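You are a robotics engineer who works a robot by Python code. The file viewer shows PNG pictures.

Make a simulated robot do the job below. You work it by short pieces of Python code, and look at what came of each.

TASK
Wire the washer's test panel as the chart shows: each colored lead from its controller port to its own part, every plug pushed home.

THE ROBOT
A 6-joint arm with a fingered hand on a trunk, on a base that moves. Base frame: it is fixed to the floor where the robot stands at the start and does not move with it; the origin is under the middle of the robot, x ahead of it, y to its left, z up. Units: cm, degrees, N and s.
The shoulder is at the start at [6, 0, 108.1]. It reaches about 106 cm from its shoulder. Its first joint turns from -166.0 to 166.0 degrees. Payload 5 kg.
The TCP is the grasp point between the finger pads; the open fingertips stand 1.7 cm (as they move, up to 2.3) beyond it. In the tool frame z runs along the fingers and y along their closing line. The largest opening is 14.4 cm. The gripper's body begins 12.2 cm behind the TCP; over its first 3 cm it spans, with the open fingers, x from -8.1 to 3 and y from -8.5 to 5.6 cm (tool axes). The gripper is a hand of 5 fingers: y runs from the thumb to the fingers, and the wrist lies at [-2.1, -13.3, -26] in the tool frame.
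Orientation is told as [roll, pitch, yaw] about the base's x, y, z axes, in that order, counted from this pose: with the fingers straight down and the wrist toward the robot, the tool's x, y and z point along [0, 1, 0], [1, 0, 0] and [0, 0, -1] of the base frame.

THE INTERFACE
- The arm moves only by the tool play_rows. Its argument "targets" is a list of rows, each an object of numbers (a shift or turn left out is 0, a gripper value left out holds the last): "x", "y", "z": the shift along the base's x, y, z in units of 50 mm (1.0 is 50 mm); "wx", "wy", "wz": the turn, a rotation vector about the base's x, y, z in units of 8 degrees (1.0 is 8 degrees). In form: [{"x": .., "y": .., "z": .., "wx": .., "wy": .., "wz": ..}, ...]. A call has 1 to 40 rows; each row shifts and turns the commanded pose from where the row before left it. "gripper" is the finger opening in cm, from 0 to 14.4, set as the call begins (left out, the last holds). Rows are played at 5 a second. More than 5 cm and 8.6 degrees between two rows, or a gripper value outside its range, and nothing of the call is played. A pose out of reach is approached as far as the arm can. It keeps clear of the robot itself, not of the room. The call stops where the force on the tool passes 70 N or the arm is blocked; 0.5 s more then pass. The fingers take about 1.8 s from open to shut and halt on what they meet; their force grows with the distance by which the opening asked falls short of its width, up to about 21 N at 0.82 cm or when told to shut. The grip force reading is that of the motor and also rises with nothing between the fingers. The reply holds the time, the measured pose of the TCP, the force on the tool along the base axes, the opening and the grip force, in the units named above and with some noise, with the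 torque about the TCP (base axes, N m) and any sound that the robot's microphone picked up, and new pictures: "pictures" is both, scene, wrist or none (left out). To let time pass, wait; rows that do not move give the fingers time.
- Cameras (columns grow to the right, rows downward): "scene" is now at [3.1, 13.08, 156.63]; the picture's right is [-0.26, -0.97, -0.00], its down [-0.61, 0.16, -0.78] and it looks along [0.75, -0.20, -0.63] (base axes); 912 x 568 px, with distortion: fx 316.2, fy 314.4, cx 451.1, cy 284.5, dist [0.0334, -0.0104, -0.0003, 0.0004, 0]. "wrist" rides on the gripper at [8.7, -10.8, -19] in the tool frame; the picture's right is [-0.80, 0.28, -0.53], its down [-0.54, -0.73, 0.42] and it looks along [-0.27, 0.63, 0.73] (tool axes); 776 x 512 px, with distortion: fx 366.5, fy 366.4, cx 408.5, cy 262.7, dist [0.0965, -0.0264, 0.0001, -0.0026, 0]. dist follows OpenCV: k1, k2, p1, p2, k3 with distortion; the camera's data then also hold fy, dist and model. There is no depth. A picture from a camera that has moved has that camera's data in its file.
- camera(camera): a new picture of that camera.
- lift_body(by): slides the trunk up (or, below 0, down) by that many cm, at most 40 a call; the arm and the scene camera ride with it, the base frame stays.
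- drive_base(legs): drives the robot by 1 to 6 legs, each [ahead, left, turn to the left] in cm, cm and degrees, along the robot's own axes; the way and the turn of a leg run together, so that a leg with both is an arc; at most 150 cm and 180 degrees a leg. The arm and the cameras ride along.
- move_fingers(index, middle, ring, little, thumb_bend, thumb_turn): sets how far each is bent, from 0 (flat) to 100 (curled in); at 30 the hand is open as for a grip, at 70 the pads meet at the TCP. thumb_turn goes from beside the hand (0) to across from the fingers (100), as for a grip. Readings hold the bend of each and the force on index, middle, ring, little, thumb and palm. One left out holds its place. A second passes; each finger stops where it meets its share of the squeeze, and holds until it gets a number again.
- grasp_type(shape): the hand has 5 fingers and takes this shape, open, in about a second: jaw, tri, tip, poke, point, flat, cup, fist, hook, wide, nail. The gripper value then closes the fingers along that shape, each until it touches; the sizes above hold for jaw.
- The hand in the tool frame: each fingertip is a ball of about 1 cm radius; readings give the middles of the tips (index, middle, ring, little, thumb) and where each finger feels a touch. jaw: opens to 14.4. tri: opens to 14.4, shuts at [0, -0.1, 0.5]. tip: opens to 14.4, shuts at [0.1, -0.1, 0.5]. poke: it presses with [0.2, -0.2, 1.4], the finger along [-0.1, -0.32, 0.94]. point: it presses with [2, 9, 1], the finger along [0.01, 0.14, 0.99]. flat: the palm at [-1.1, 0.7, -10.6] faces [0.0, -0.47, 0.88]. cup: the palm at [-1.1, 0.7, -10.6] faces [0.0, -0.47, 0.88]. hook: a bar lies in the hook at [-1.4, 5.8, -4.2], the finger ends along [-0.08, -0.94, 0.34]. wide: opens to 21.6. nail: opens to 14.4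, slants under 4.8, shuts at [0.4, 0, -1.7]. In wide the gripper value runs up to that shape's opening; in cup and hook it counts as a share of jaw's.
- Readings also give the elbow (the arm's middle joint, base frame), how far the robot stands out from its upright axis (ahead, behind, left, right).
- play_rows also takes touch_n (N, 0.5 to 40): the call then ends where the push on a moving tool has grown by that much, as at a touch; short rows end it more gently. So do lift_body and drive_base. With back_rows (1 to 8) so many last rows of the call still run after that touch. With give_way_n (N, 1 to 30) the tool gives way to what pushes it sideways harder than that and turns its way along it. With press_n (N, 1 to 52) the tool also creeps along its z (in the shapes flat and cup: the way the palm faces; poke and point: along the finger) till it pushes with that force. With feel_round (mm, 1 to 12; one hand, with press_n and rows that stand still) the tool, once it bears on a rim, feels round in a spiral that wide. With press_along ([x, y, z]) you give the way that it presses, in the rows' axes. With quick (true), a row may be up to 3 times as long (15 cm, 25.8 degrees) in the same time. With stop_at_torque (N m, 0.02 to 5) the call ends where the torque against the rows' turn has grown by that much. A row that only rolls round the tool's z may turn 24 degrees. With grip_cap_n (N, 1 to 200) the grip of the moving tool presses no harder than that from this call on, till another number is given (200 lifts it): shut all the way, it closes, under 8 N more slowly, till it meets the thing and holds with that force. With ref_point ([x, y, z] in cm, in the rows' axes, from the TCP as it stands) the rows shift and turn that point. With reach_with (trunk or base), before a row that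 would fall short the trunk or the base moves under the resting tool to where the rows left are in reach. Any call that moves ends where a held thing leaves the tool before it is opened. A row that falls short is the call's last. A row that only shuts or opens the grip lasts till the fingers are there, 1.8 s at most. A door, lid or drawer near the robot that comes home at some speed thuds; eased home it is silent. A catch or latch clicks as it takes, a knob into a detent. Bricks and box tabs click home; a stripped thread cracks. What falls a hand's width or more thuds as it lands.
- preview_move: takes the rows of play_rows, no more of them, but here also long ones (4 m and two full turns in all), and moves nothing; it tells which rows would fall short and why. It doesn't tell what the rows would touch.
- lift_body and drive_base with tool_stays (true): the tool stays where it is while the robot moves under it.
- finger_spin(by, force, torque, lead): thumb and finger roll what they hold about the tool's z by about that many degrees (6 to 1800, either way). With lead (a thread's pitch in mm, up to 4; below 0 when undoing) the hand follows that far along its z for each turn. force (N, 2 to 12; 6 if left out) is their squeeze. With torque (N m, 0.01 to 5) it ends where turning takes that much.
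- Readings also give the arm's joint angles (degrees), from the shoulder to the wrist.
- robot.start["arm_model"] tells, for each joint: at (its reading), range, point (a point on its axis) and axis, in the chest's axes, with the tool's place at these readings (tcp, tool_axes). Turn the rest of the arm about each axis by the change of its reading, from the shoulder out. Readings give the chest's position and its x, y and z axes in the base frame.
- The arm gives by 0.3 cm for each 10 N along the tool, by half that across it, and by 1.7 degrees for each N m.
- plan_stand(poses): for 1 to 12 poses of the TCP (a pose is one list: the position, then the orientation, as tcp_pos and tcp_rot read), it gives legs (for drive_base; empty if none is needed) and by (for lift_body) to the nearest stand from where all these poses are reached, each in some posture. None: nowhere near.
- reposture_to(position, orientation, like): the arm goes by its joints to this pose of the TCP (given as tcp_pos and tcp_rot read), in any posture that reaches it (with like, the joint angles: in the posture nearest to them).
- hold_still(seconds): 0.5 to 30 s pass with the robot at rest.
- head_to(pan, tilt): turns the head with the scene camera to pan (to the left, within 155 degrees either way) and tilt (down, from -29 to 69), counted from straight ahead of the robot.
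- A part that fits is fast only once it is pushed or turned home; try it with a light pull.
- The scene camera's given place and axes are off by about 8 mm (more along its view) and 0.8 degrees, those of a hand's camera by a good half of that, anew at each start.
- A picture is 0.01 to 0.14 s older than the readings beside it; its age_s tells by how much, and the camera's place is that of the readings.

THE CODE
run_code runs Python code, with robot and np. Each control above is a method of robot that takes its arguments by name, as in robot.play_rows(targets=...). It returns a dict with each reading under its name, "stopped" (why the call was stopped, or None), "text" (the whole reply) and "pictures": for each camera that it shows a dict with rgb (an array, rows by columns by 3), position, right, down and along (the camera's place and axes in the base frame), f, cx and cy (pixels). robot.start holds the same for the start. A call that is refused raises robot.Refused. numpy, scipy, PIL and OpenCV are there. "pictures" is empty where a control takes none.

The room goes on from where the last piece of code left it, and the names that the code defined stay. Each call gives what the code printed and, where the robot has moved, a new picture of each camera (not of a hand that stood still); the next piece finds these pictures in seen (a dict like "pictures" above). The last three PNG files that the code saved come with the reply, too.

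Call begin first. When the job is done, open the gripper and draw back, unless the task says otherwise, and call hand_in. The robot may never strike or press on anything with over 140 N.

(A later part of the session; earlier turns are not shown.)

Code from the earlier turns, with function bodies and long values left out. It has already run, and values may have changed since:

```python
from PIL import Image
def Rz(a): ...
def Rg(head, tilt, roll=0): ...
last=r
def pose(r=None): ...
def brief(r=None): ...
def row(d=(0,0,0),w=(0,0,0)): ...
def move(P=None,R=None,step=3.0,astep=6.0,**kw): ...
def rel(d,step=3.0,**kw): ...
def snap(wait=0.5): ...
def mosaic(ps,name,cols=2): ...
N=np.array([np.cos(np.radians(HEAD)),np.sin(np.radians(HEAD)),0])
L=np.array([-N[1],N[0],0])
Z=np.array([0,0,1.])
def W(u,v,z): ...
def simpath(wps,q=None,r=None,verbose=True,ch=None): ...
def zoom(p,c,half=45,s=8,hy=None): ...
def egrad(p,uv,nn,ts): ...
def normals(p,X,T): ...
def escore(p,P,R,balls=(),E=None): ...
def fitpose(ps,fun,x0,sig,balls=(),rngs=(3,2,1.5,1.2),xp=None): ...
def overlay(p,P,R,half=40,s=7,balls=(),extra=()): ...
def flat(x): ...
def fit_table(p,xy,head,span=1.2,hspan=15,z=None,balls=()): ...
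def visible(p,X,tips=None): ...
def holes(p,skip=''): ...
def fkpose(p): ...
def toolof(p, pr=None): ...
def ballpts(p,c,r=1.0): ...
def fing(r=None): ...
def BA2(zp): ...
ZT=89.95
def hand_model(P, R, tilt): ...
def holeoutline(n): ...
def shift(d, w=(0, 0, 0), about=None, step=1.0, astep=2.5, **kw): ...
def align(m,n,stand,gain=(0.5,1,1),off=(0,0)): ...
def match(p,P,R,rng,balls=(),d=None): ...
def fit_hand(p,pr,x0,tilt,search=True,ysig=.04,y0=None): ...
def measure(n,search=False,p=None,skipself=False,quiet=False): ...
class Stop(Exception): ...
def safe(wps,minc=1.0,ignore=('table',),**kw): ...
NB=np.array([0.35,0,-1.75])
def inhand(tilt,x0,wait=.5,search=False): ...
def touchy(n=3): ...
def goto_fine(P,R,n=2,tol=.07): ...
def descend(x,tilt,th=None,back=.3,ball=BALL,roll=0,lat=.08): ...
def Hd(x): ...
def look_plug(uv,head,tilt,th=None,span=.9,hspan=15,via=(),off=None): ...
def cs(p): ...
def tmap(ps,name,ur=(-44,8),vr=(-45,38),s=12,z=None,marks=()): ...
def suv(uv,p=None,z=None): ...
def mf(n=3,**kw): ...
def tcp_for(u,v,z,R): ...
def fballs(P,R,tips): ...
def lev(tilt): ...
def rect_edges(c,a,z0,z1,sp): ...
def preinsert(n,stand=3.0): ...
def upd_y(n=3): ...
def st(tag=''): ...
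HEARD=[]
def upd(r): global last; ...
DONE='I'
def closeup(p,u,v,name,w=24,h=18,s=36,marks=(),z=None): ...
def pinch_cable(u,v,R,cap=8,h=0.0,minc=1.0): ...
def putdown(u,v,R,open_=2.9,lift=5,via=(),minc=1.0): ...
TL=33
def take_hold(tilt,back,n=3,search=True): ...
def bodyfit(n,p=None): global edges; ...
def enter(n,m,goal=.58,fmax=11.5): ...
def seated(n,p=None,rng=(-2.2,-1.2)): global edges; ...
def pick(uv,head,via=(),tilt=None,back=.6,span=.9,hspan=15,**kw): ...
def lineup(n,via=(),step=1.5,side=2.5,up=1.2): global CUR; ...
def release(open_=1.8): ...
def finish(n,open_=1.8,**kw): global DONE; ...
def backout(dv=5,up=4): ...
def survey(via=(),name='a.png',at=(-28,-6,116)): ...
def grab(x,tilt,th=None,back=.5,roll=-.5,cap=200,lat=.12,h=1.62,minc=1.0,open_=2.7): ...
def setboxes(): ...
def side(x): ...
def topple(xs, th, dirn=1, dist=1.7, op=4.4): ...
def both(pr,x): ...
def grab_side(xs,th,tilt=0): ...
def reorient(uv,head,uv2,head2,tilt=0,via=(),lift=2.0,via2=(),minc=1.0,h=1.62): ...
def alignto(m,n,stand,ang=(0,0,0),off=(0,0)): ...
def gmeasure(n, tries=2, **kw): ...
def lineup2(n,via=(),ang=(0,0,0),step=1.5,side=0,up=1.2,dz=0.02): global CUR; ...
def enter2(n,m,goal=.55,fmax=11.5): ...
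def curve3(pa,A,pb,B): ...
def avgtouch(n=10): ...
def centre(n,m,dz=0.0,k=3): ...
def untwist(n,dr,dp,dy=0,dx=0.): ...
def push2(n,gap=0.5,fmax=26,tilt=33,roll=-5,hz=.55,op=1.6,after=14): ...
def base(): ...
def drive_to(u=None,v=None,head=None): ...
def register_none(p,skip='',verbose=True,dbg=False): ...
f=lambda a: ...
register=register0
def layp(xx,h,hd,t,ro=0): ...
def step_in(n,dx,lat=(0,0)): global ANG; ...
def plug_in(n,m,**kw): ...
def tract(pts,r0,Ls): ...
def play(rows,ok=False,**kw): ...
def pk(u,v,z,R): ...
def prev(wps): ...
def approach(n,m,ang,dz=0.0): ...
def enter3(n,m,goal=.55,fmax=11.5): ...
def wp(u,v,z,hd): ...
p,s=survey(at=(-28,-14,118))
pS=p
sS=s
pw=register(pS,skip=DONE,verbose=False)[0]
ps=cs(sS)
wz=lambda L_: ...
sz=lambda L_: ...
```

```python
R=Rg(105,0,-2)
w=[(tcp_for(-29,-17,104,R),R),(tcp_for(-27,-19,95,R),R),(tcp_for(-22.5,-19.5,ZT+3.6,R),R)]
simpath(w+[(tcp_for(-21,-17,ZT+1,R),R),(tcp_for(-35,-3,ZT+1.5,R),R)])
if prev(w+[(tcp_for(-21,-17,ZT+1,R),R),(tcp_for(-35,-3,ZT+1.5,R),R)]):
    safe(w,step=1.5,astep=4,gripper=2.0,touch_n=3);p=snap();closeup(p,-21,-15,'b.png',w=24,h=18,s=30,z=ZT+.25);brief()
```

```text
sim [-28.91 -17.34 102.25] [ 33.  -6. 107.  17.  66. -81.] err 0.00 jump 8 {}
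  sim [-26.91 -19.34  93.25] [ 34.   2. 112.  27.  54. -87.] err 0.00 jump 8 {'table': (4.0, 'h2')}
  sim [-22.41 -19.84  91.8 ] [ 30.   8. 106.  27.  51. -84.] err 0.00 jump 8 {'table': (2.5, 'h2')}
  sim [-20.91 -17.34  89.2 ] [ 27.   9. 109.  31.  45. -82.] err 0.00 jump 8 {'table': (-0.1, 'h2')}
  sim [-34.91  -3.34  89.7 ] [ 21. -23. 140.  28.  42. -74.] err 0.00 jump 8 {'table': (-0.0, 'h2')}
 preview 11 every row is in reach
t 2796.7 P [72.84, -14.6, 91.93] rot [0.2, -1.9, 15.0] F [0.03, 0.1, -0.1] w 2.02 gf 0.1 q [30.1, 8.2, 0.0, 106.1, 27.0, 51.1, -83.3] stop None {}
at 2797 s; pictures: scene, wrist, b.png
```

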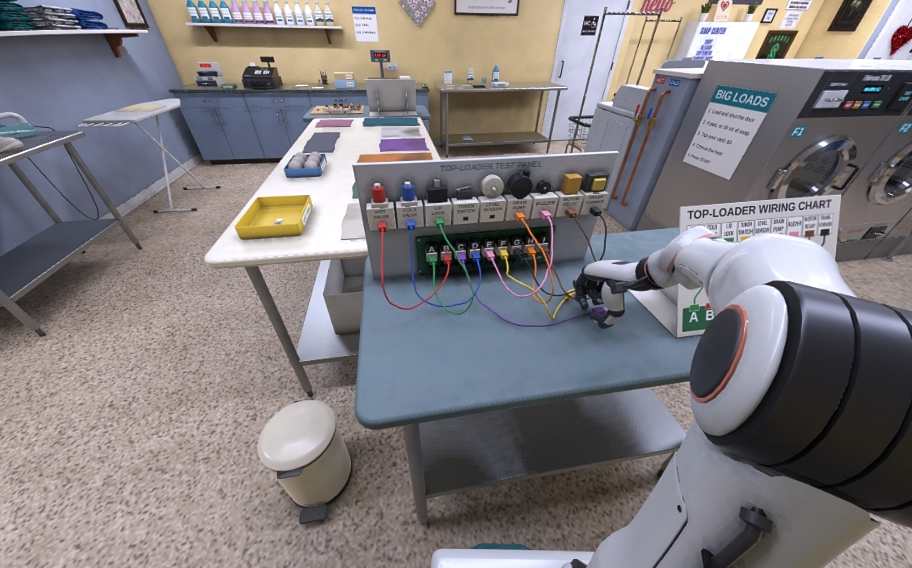

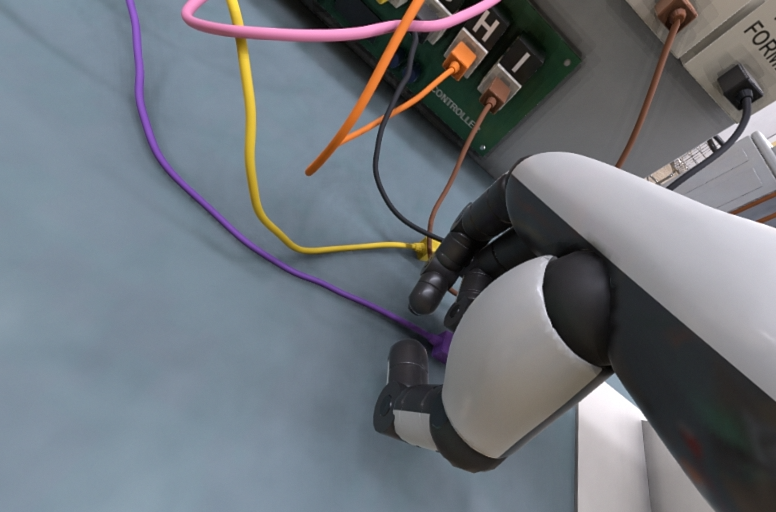

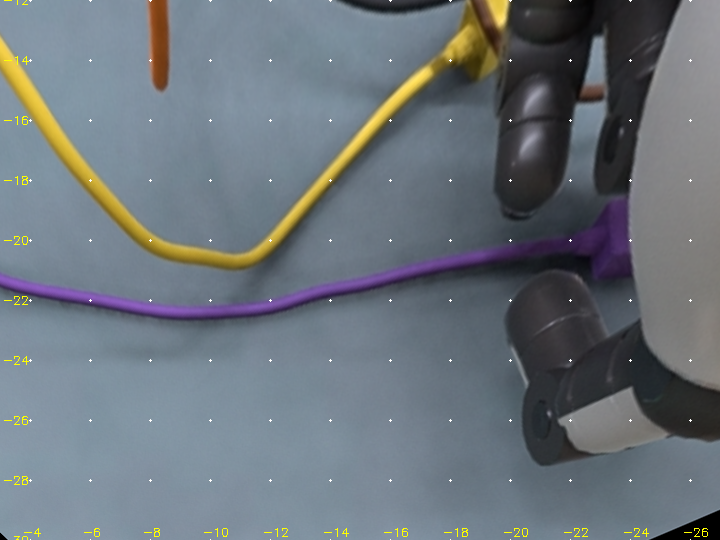

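```python
R=Rg(108,0,-1)
pinch_cable(-21.0,-17.2,R,cap=8);p=snap();closeup(p,-21,-15,'b.png',w=24,h=18,s=30,z=ZT+.25)
```

```text
F [0.  0.3 1. ] ball h 1.27 [[0.84, 1.56, -0.5], None, None, None, None]
t 2806.1 P [73.65, -11.97, 89.44] rot [-0.3, -0.8, 18.1] F [0.53, 0.07, 1.71] w 0.0 gf 8.0 q [27.0, 10.0, 0.0, 107.0, 27.9, 48.7, -84.2] stop None {}
   ff [1.9, 0.0, 0.0, 0.1, 0.1, 0.0] touch [[1.0, 0.01, -0.47], None, None, None, None] tips [0.52, 0.74, -1.5] [0.27, -1.15, -1.68]
at 2807 s; pictures: scene, wrist, b.png
```

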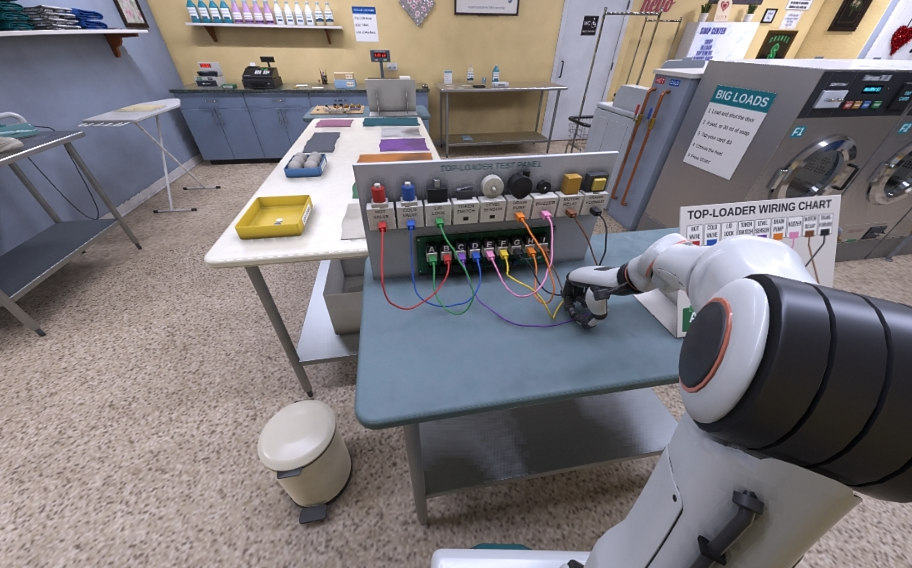

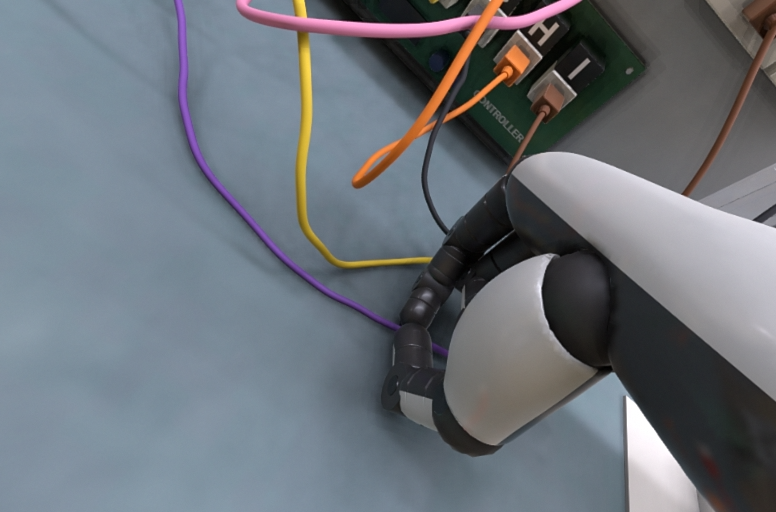

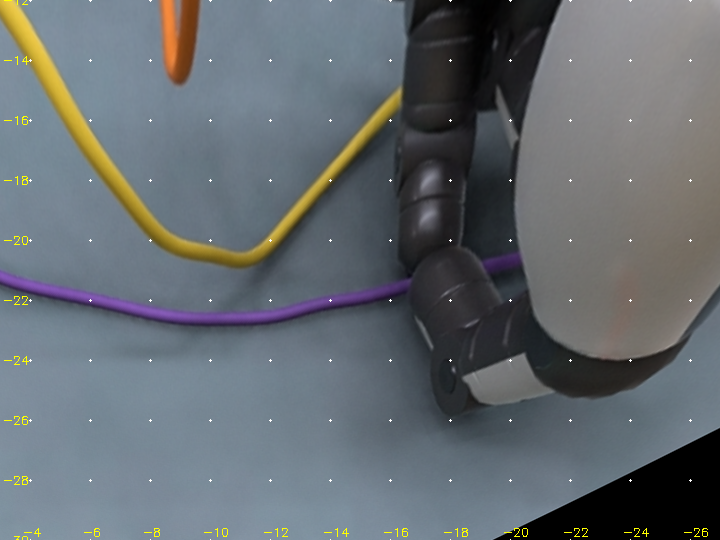

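```python
play([row()]*3,gripper=1.4);rel([0,0,.5],step=.25)
R=Rg(108,0,-6);P=tcp_for(-21.0,-17.6,ZT+1.8,R);move(P,R,step=.5,astep=2)
r=rel([0,0,-1.0],step=.1,touch_n=2.5);F=mf();print(F,last.get('touch'),(pose()[0]+pose()[1]@NB)[2]-ZT)
play([row()]*8,gripper=0,grip_cap_n=8,press_n=3);brief();fing();p=snap();mosaic([zoom(p,(410,325),48,6)],'a.png',1)
```

```text
[-0.01 -0.39  1.28] [None, None, None, None, [0.23, -1.95, -0.71]] 1.352800959927876
t 2814.7 P [74.07, -12.38, 89.53] rot [0.4, -6.1, 17.7] F [0.46, -0.26, 2.59] w 0.0 gf 7.3 q [29.2, 9.3, 0.0, 110.0, 38.6, 47.2, -93.6] stop None {}
   ff [2.4, 0.0, 0.0, 0.0, 0.3, 0.1] touch [[1.09, 0.13, -0.5], None, None, None, None] tips [0.58, 0.74, -1.59] [0.43, -0.96, -1.73]
at 2815 s; pictures: scene, wrist, a.png
```

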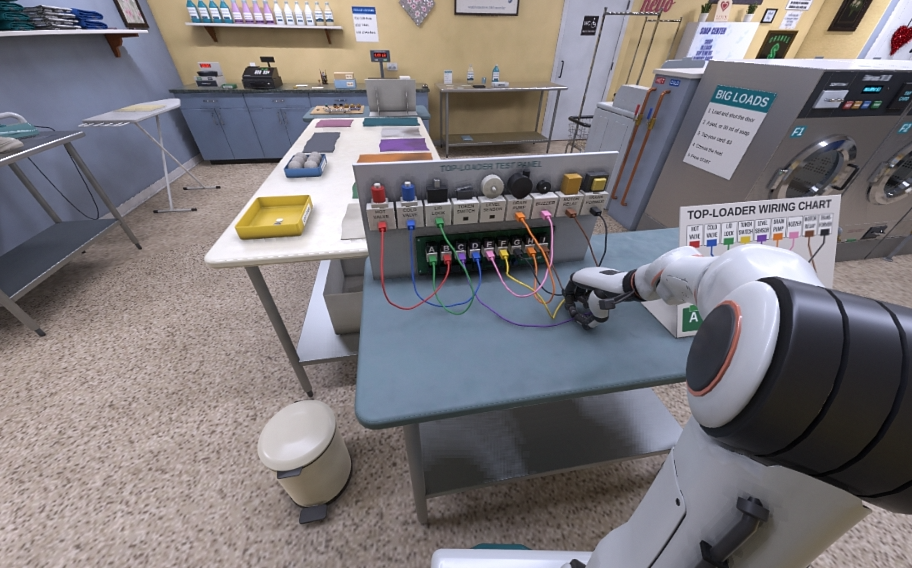

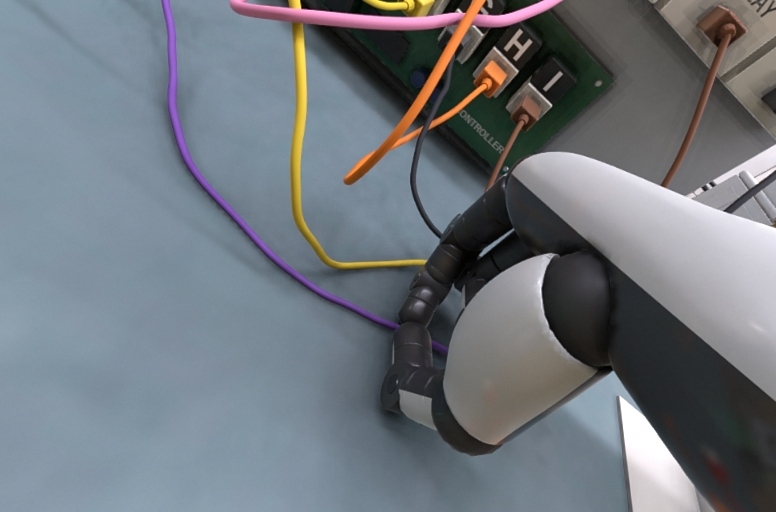

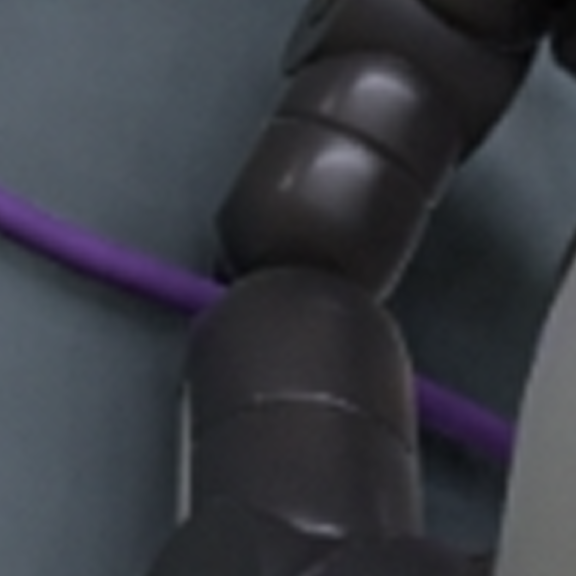

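```python
play([row(-.25*N)]*10,press_n=1.5);brief();fing();p=snap();closeup(p,-22,-15,'b.png',w=24,h=18,s=30,z=ZT+.25)
```

```text
t 2817.6 P [71.56, -12.63, 89.47] rot [0.3, -6.1, 17.7] F [0.4, 0.0, 1.5] w 0.0 gf 7.7 q [31.1, 6.3, 0.0, 113.7, 39.2, 48.2, -96.4] stop None {}
   ff [1.6, 0.0, 0.1, 0.0, 0.3, 0.0] touch [[1.1, 0.11, -0.54], None, None, None, None] tips [0.58, 0.74, -1.59] [0.43, -0.96, -1.73]
at 2818 s; pictures: scene, wrist, b.png
```

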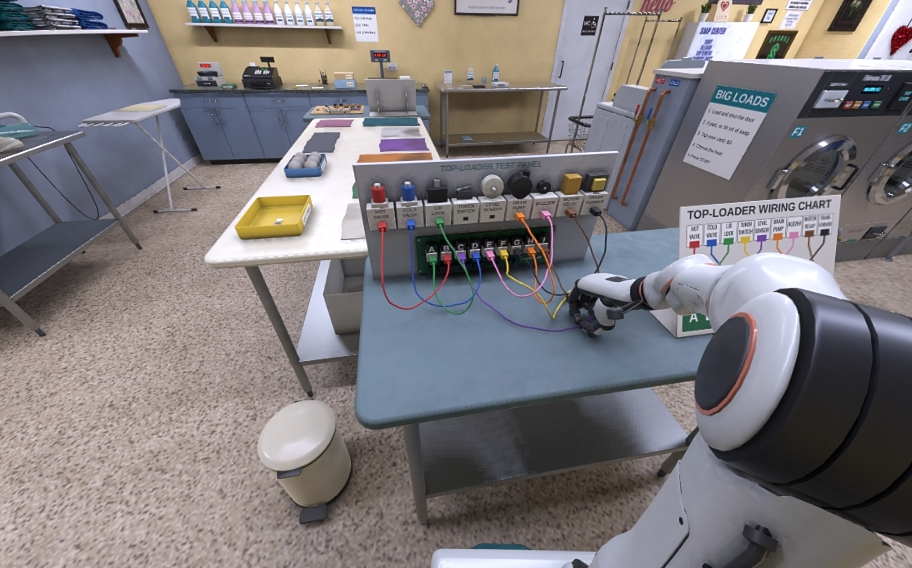

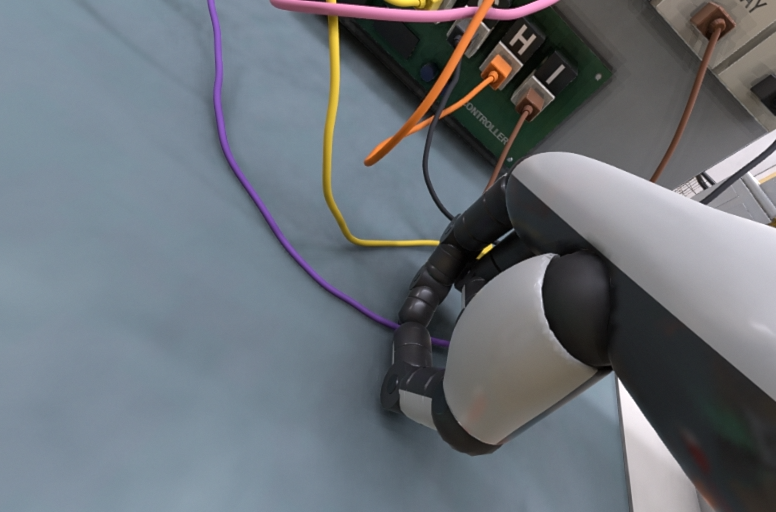

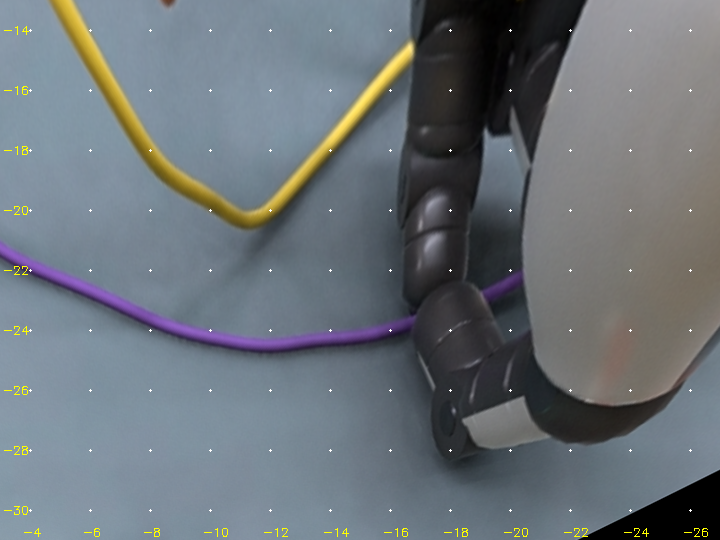

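```python
play([row(-.4*N+.12*L)]*16,press_n=1.5);brief();p=snap();closeup(p,-27,-15,'a.png',w=24,h=18,s=30,z=ZT+.25)
```

```text
t 2821.6 P [65.06, -11.77, 89.4] rot [0.2, -6.2, 17.8] F [-0.4, 0.4, 2.0] w 0.0 gf 7.8 q [35.1, -2.7, 0.0, 124.0, 39.9, 50.5, -101.7] stop None {}
at 2822 s; pictures: scene, wrist, a.png
```

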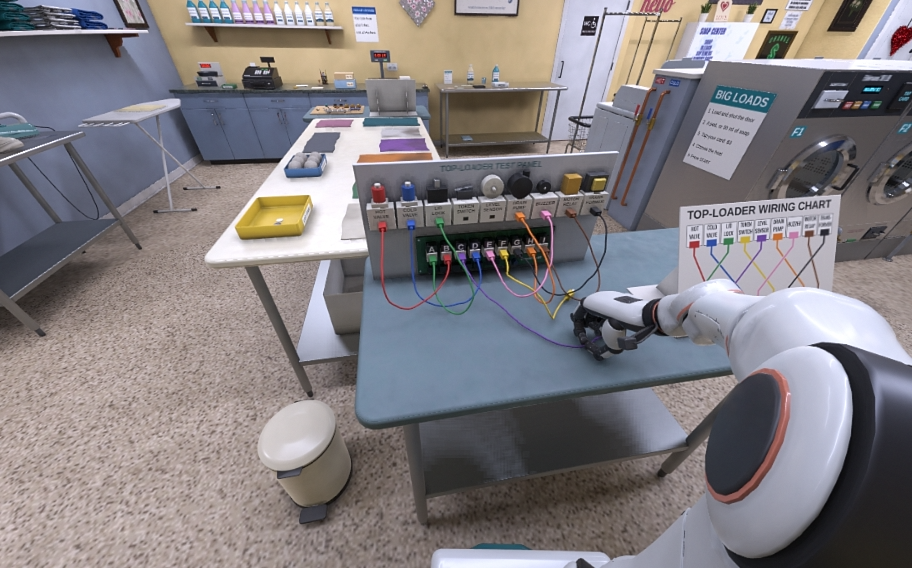

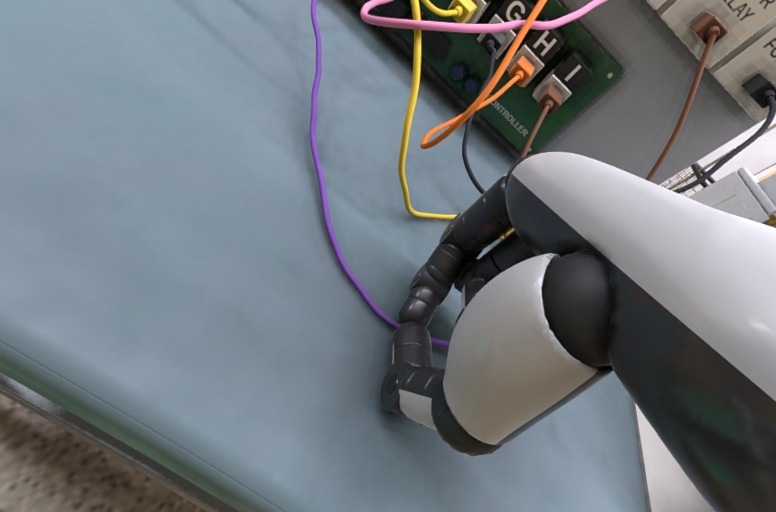

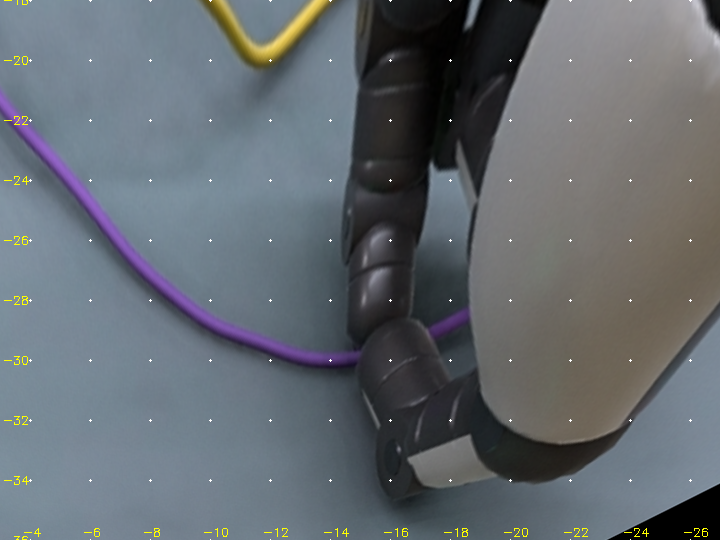

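```python
P,R=pose()
if prev([(P-6*N+5*L,Rz(12)@R)]):
    play([row(-6/18*N+5/18*L,(0,0,12/18))]*18,press_n=1.5);brief();p=snap();closeup(p,-31,-12,'a.png',w=24,h=18,s=30,z=ZT+.25)
    play([row()]*3,gripper=1.8,grip_cap_n=200);rel([0,0,5],step=.8);rel(-4*L+3*N+3*Z,step=1.5);play([row()]*2,gripper=2.7);p=snap();closeup(p,-31,-14,'b.png',w=24,h=18,s=30)
```

```text
preview 2 every row is in reach
t 2826.1 P [58.2, -7.89, 89.56] rot [0.2, -6.3, 29.7] F [1.3, 0.7, 1.4] w 0.0 gf 7.7 q [38.5, -10.1, 0.0, 131.4, 35.1, 63.1, -116.0] stop None {}
at 2832 s; pictures: scene, wrist, a.png, b.png
```

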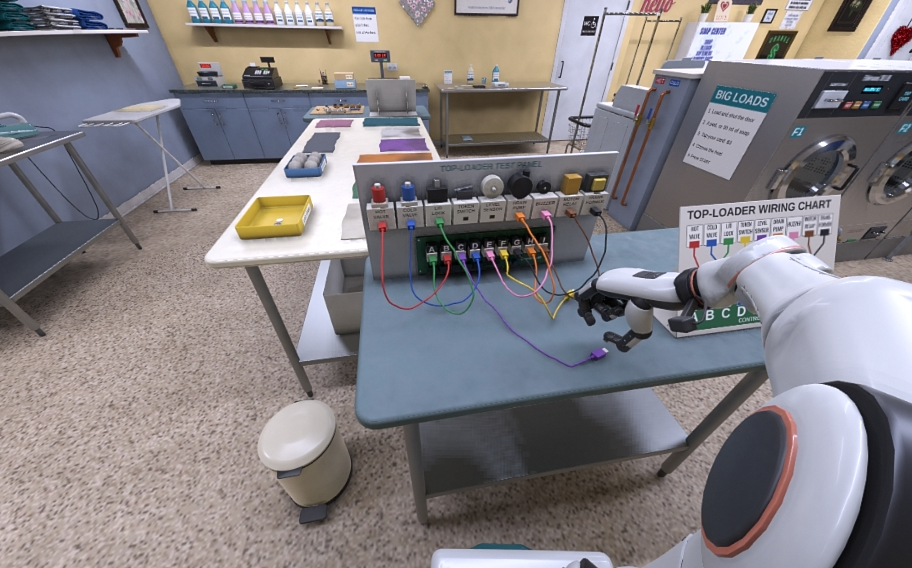

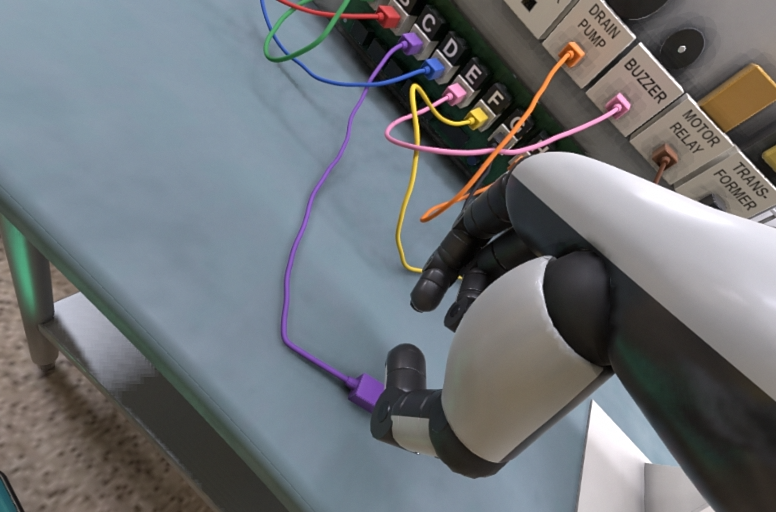

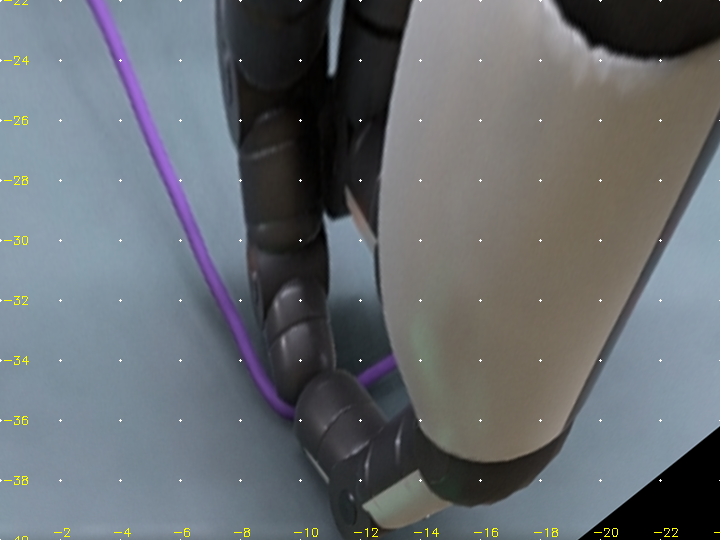

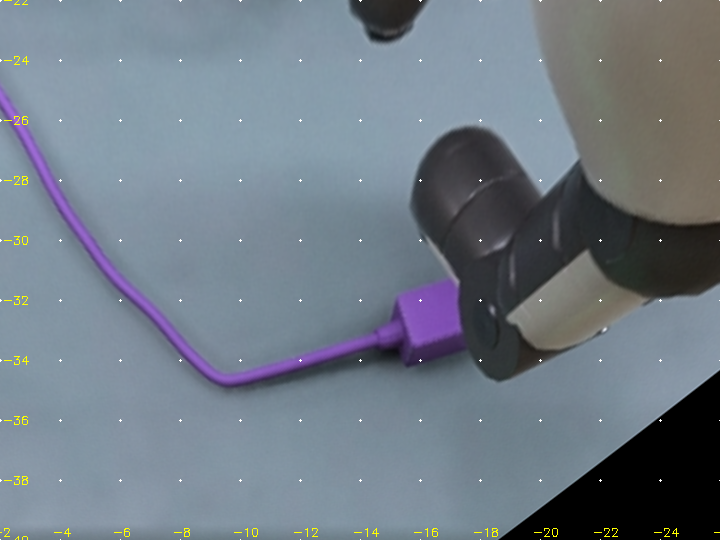

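```python
via=[(W(-31,-12,110),Rg(85,8)),(W(-32,-8,112),Rg(10,25)),(W(-34,-10,104),Rg(-40,TL))]
Rq=Rg(-66,TL);w=via+[(tcp_for(-33,-15,ZT+6,Rq),Rq),(tcp_for(-33,-16,ZT+1.7,Rq),Rq)]
simpath(w)
if prev(w):
    x=pick((-32.7,-16.6),-66,via=via,back=.7,h=1.64,span=1.1);brief()
```

```text
sim [-31. -12. 110.] [ 28. -16. 106.   4.  70. -47.] err 0.00 jump 9 {}
  sim [-32.  -8. 112.] [ -5. -28. 116. -61.  81.  77.] err 0.00 jump 10 {}
  sim [-34. -10. 104.] [-15.  -9. 115. -82. 113. 124.] err 0.00 jump 10 {}
  sim [-32.84 -15.64  94.29] [ -5.  12. 106. -76. 115. 142.] err 0.00 jump 10 {}
  sim [-32.84 -16.64  89.99] [ -4.  15. 108. -73. 108. 148.] err 0.00 jump 10 {'table': (0.8, 'h2')}
 preview 22 every row is in reach
plug [-32.98 -16.51  90.65] head -62.5 e 0.14
 down err [-0.03 -0.19  0.19] F [-0.   0.1  0.1] None
 grip 20.2 1.25 [[0.1, 0.82, -0.95], [-0.05, -0.89, -1.18]] F [-0.05, 0.0, -0.05]
 hold: contact [-0.58  0.03  0.95] plug [-0.05  0.03  0.72 -1.23 -1.89  0.84] e 0.15 gf 20.6
t 2853.7 P [61.51, -13.21, 91.95] rot [33.3, -0.5, -152.3] F [0.22, 0.24, -0.17] w 1.25 gf 20.6 q [-4.2, 11.0, 0.0, 110.1, -74.8, 108.0, 144.9] stop None {}
at 2854 s; pictures: scene, wrist, a.png
```

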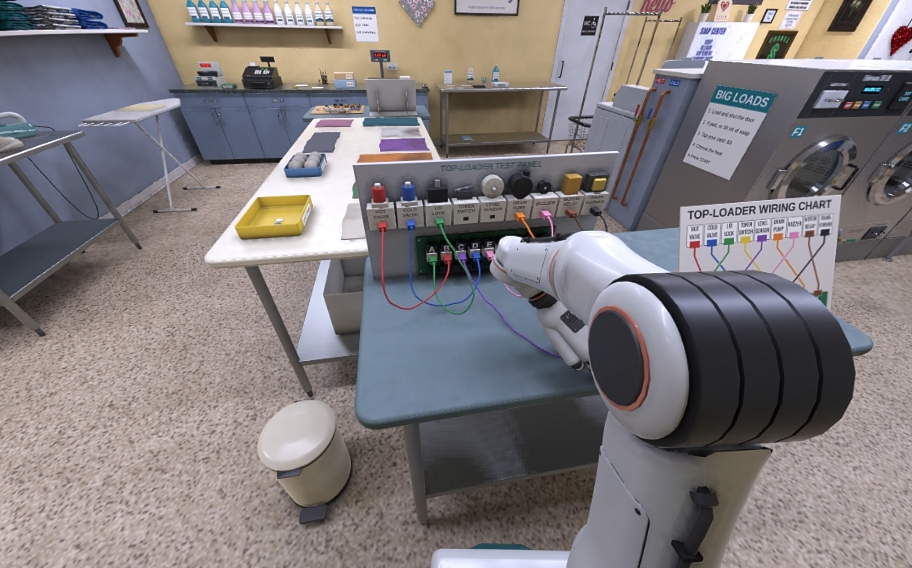

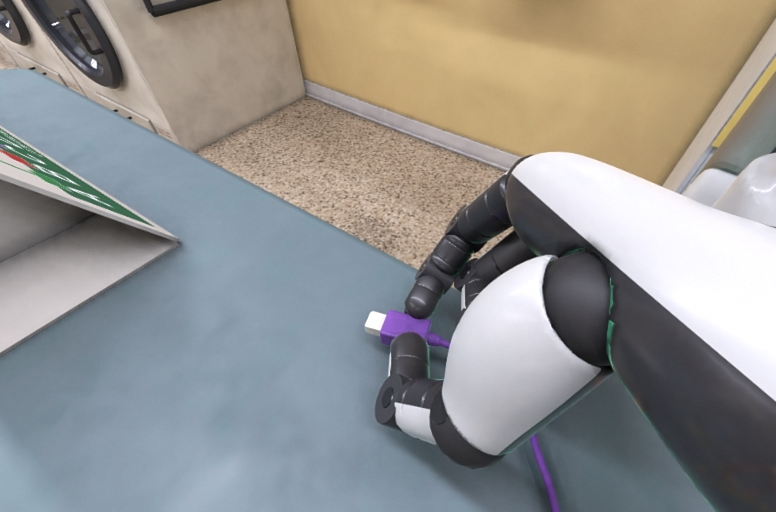

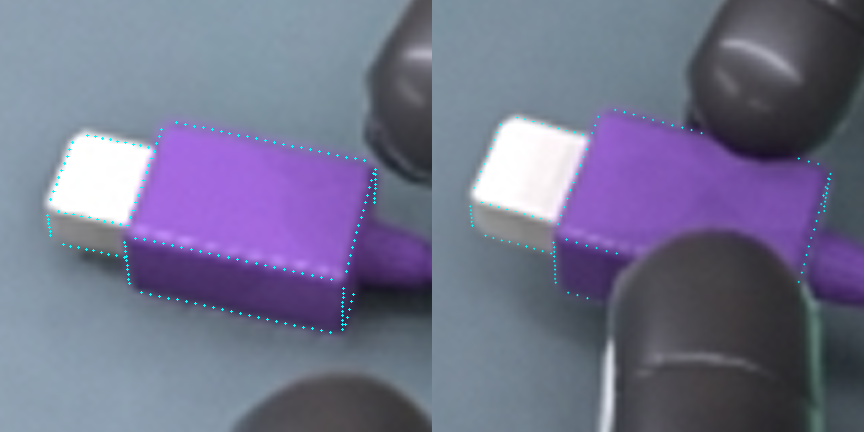

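```python
via=[wp(-34,-8,96,-50),wp(-32,1,104,-20),wp(-26,3,112,5),wp(-15,1,113,10)]
simpath(via)
if prev(via):
    safe(via,step=1.5,astep=4);brief();fing();p=snap()
```

```text
sim [-33.67  -8.57  94.34] [-16.   2. 117. -75. 109. 143.] err 0.00 jump 6 {'table': (4.0, 'h2')}
  sim [-31.43   0.67 102.34] [-30. -13. 121. -80. 107. 126.] err 0.00 jump 6 {}
  sim [-25.34   2.94 110.34] [-27. -18. 114. -74.  90. 105.] err 0.00 jump 6 {}
  sim [-14.34   1.   111.34] [-19.  -4.  99. -68.  78. 100.] err 0.00 jump 6 {}
 preview 11 every row is in reach
t 2860.7 P [76.96, 7.37, 111.45] rot [32.8, 0.0, -80.5] F [1.1, 0.3, 0.2] w 1.03 gf 20.8 q [-19.2, -3.6, 0.0, 98.8, -68.6, 79.1, 100.1] stop None {}
   ff [16.7, 0.0, 0.1, 0.1, 16.7, 0.0] touch [[0.06, 0.81, -0.92], None, None, None, [-0.09, -0.87, -0.87]] tips [0.35, 1.64, -1.46] [0.37, -1.83, -1.76]
at 2861 s; pictures: scene, wrist
```

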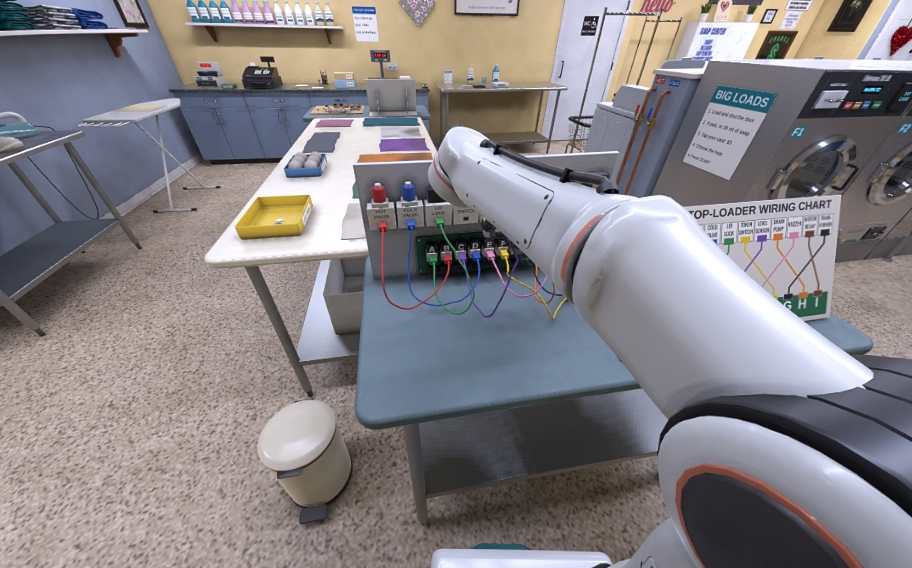

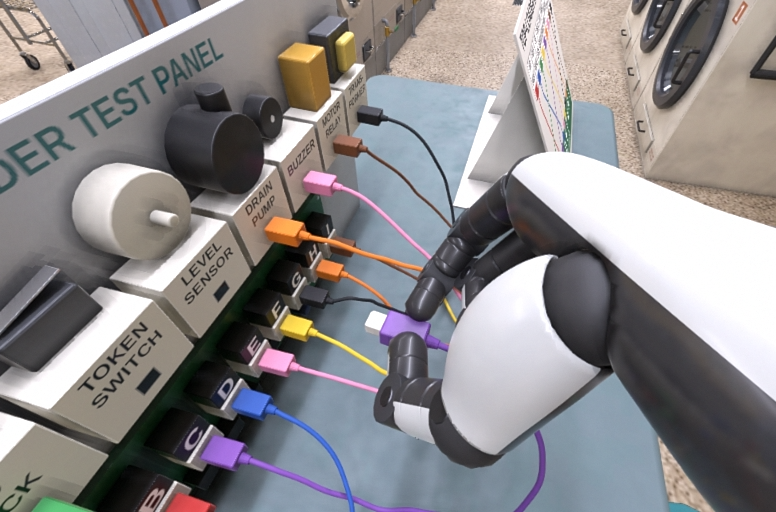

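```python
m,ims=lineup2('5',ang=(0,-1,0));mosaic(ims,'a.png',2);brief()
```

```text
clear {}
  meas 5 tip [-1.8  -0.13 -0.22] rpy [-0.6 -1.1 -0.3] hand [-0.    0.01  0.48 -1.09 -2.67  0.46] e 0.26  gf 20.7 F [-0.2  0.1 -0.2]
  meas 5 tip [-1.04  0.04 -0.08] rpy [-0.4 -0.1 -0.5] hand [-0.01  0.01  0.48 -1.36 -2.12  0.28] e 0.26  gf 20.5 F [ 0.1  0.2 -0.4]
  meas 5 tip [-0.37  0.01 -0.11] rpy [-0.6  0.7  0.3] hand [-0.02 -0.01  0.4  -1.88 -0.56  0.55] e 0.26  gf 21.3 F [ 0.1 -0.1 -0. ]
  meas 5 tip [-0.35  0.01  0.02] rpy [-0.7  0.5  0.5] hand [-0.02 -0.01  0.4  -1.95 -0.7   0.69] e 0.25  gf 21.3 F [-0.1  0.  -0.1]
 contact [-0.57 -0.01  0.7 ] [(1.9, 'plug6', 'h5'), (2.2, 'parts', 'h2')]
   ff [17.0, 0.0, 0.1, 0.1, 17.2, 0.1] touch [[-0.18, 0.91, -0.88], None, None, None, [-0.04, -0.89, -0.88]] tips [0.49, 1.6, -1.6] [0.3, -1.7, -1.83]
t 2871.0 P [88.58, 8.36, 108.96] rot [31.9, 1.2, -80.1] F [-0.06, 0.0, -0.06] w 1.05 gf 21.3 q [-15.6, 15.6, 0.0, 78.5, -65.0, 77.4, 96.0] stop None {}
at 2871 s; pictures: scene, wrist, a.png
```

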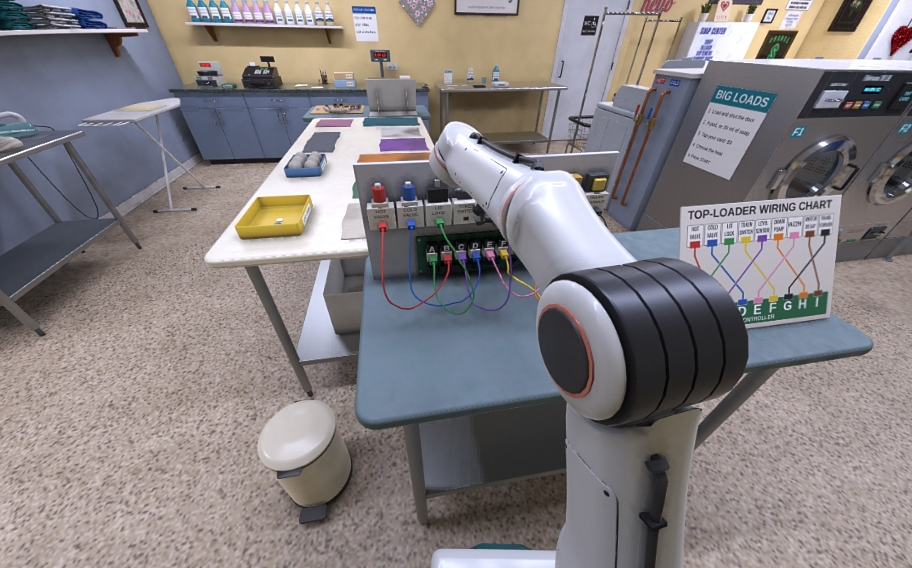

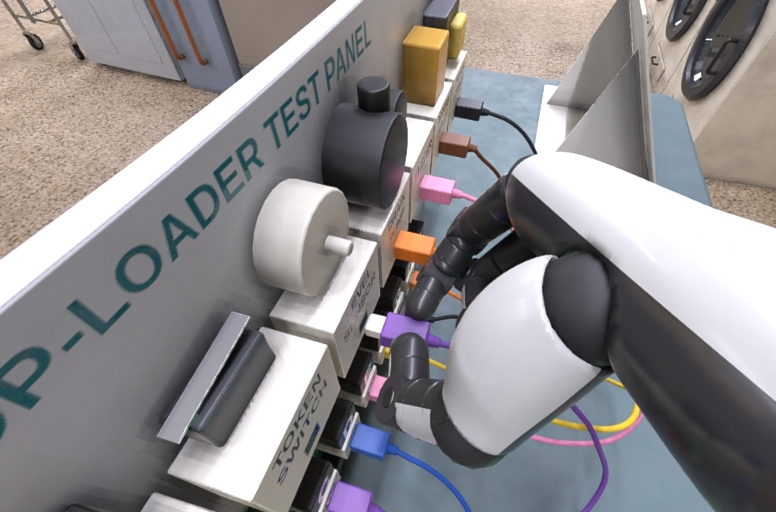

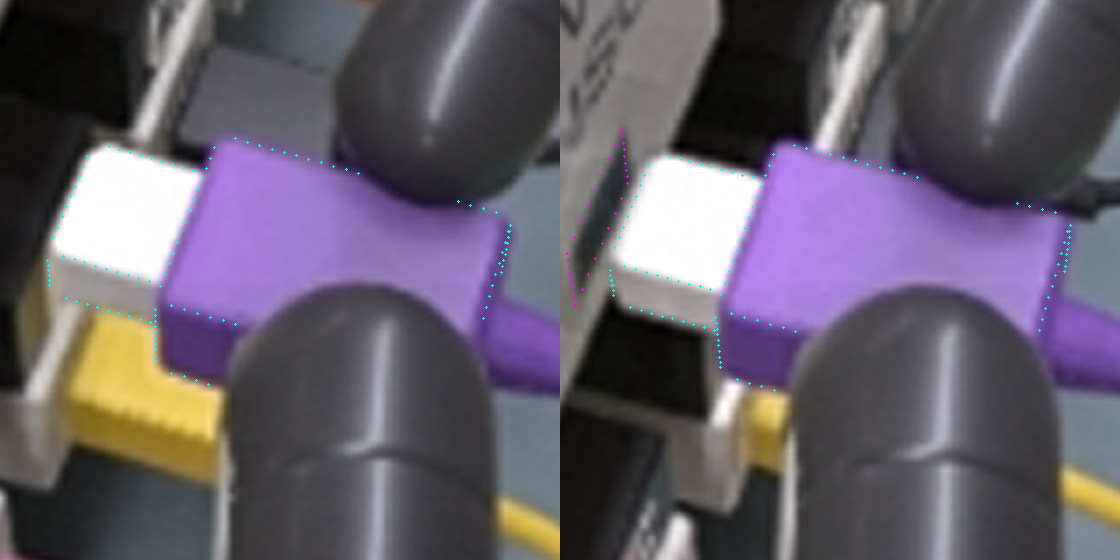

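```python
h0=len(HEARD);ok=plug_in('5',m);print(ok,HEARD[h0:]);brief()
```

```text
in [-0.16  0.08  0.08] [-1.  0. -0.] F [-0.1 -0.  -0.4] hand [-0.01 -0.    0.38] 17.1 17.1
  in [-0.   -0.03 -0.11] [-4.  1. -1.] F [-0.3 -0.2 -0.2] hand [-0.02 -0.    0.28] 16.1 16.8
  in [ 0.09 -0.03 -0.07] [-4.  1. -1.] F [-1.2  0.2 -0.1] hand [-0.02 -0.    0.27] 16.6 17.4
  in [ 0.14 -0.07 -0.06] [-4.  1. -1.] F [-2.2  0.3 -0.5] hand [-0.02 -0.    0.26] 16.6 17.5
  in [ 0.17 -0.06 -0.06] [-4.  1. -1.] F [-6.1 -0.8 -0.2] hand [-0.05 -0.    0.26] 17.2 17.5
  in [ 0.16 -0.02  0.05] [-4.  1. -0.] F [-9.6 -0.6  0.4] hand [-0.13  0.    0.25] 18.5 19.2
  in [ 0.17 -0.04  0.05] [-3.  1. -1.] F [-9.6 -1.2  0.1] hand [-0.13  0.    0.26] 18.7 18.8
  in [0.46 0.   0.1 ] [-0.  0. -1.] F [-5.2 -0.3  0.2] hand [-0.03  0.    0.35] 17.2 17.2
  in [ 0.48 -0.01  0.12] [-0.  0. -1.] F [-7.1 -0.5 -0.1] hand [-0.04  0.    0.32] 17.4 17.3
  in [ 0.55 -0.02  0.09] [-1.  1. -1.] F [-8.5 -0.5  0.6] hand [-0.07  0.    0.3 ] 17.2 17.5
True [ 0.55 -0.02  0.09]
 released F [-0.  -0.2  0.1] [0.0, 0.1, 0.0, 0.1, 0.0, 0.1] 1.81
 port 5 gap 0.55 [ 0.05 -0.01  0.53 -2.78  0.37] e 0.23
  >> 2914.8 ['heard: snap']
  start F [-0.  -0.1  0. ] touch 0.28; 0.29:-4 0.34:-6 0.42:-9 0.41:-11 0.50:-12 0.73:-9 0.79:-10 0.83:-13 0.83:-15 end F [-15.5   0.6   1.7] [0.1, 0.1, 0.0, 0.1, 16.3, 0.0] [None, None, None, None, [0.98, -0.7, -0.76]]
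 port 5 gap 0.05 [ 0.01  0.01 -0.7  -0.24 -0.12] e 0.30
I8HG9FE76DCBA2135 [(2914.8, ['heard: snap'])]
True [(2914.8, ['heard: snap'])]
t 2925.3 P [87.34, 8.19, 110.54] rot [33.1, -4.9, -79.6] F [0.03, -0.56, -0.13] w 1.61 gf 0.0 q [-18.0, 12.9, 0.0, 82.5, -72.7, 77.9, 99.2] stop None {}
at 2925 s; pictures: scene, wrist, a.png
```

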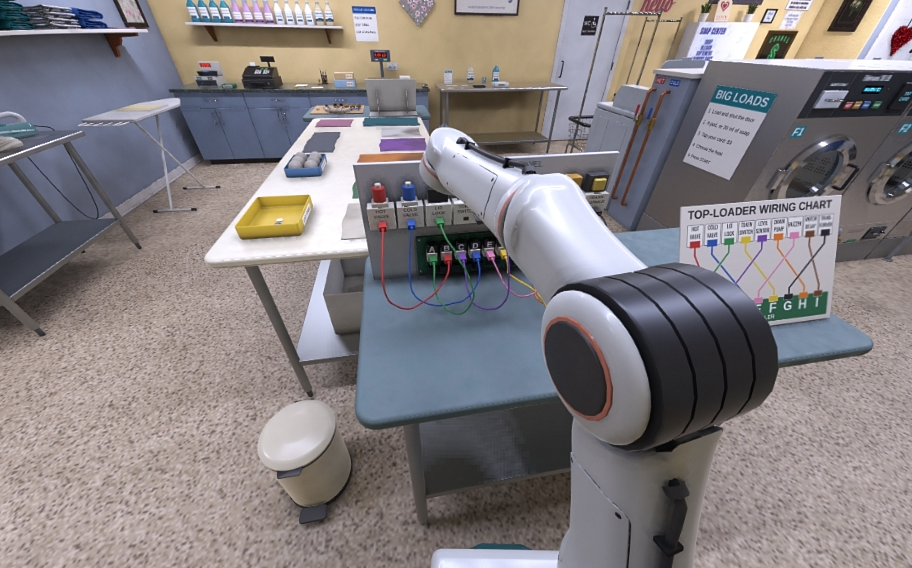

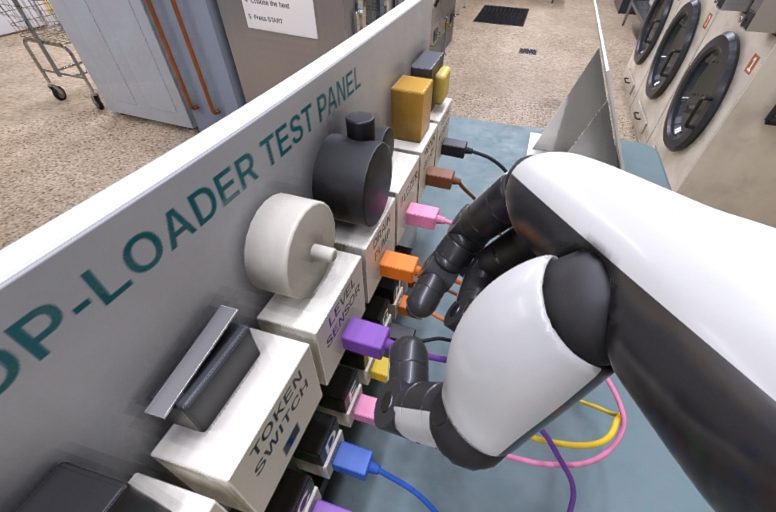

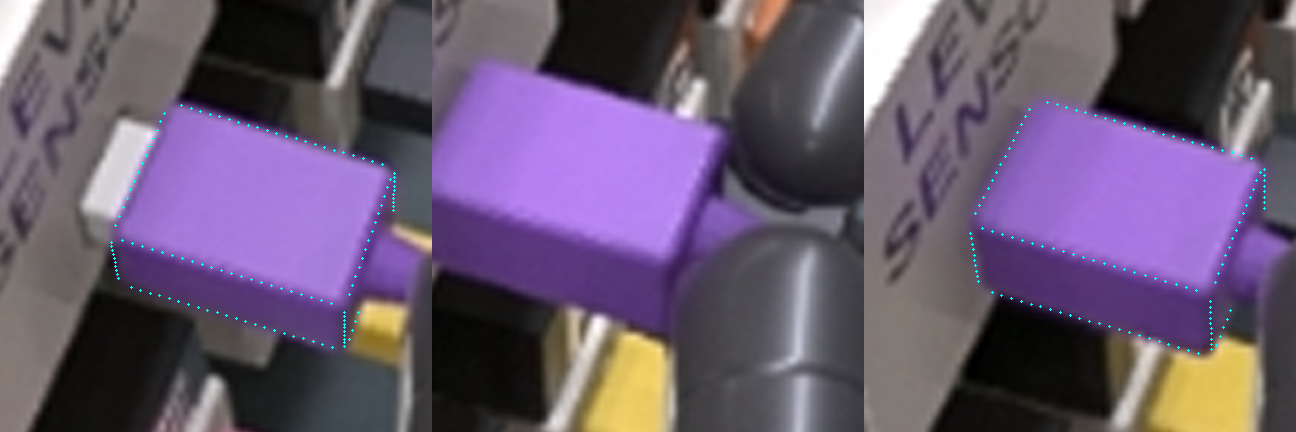

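```python
backout(dv=0,up=5);p,s=survey(at=(-28,-14,118));pS=p;sS=s;brief()
Image.fromarray(pS['rgb'][150:400,200:480]).resize((1120,1000),Image.LANCZOS).save('b.png')
Image.fromarray(sS['rgb'][195:355,440:640]).resize((1200,960),Image.LANCZOS).save('c.png')
```

```text
t 2933.2 P [66.22, -9.57, 118.07] rot [7.8, -0.4, -4.9] F [0.22, 0.1, 0.11] w 2.67 gf 0.1 q [27.8, -8.1, 0.0, 87.2, -2.0, 81.8, -46.0] stop None {}
at 2933 s; pictures: scene, wrist, a.png, b.png, c.png
```

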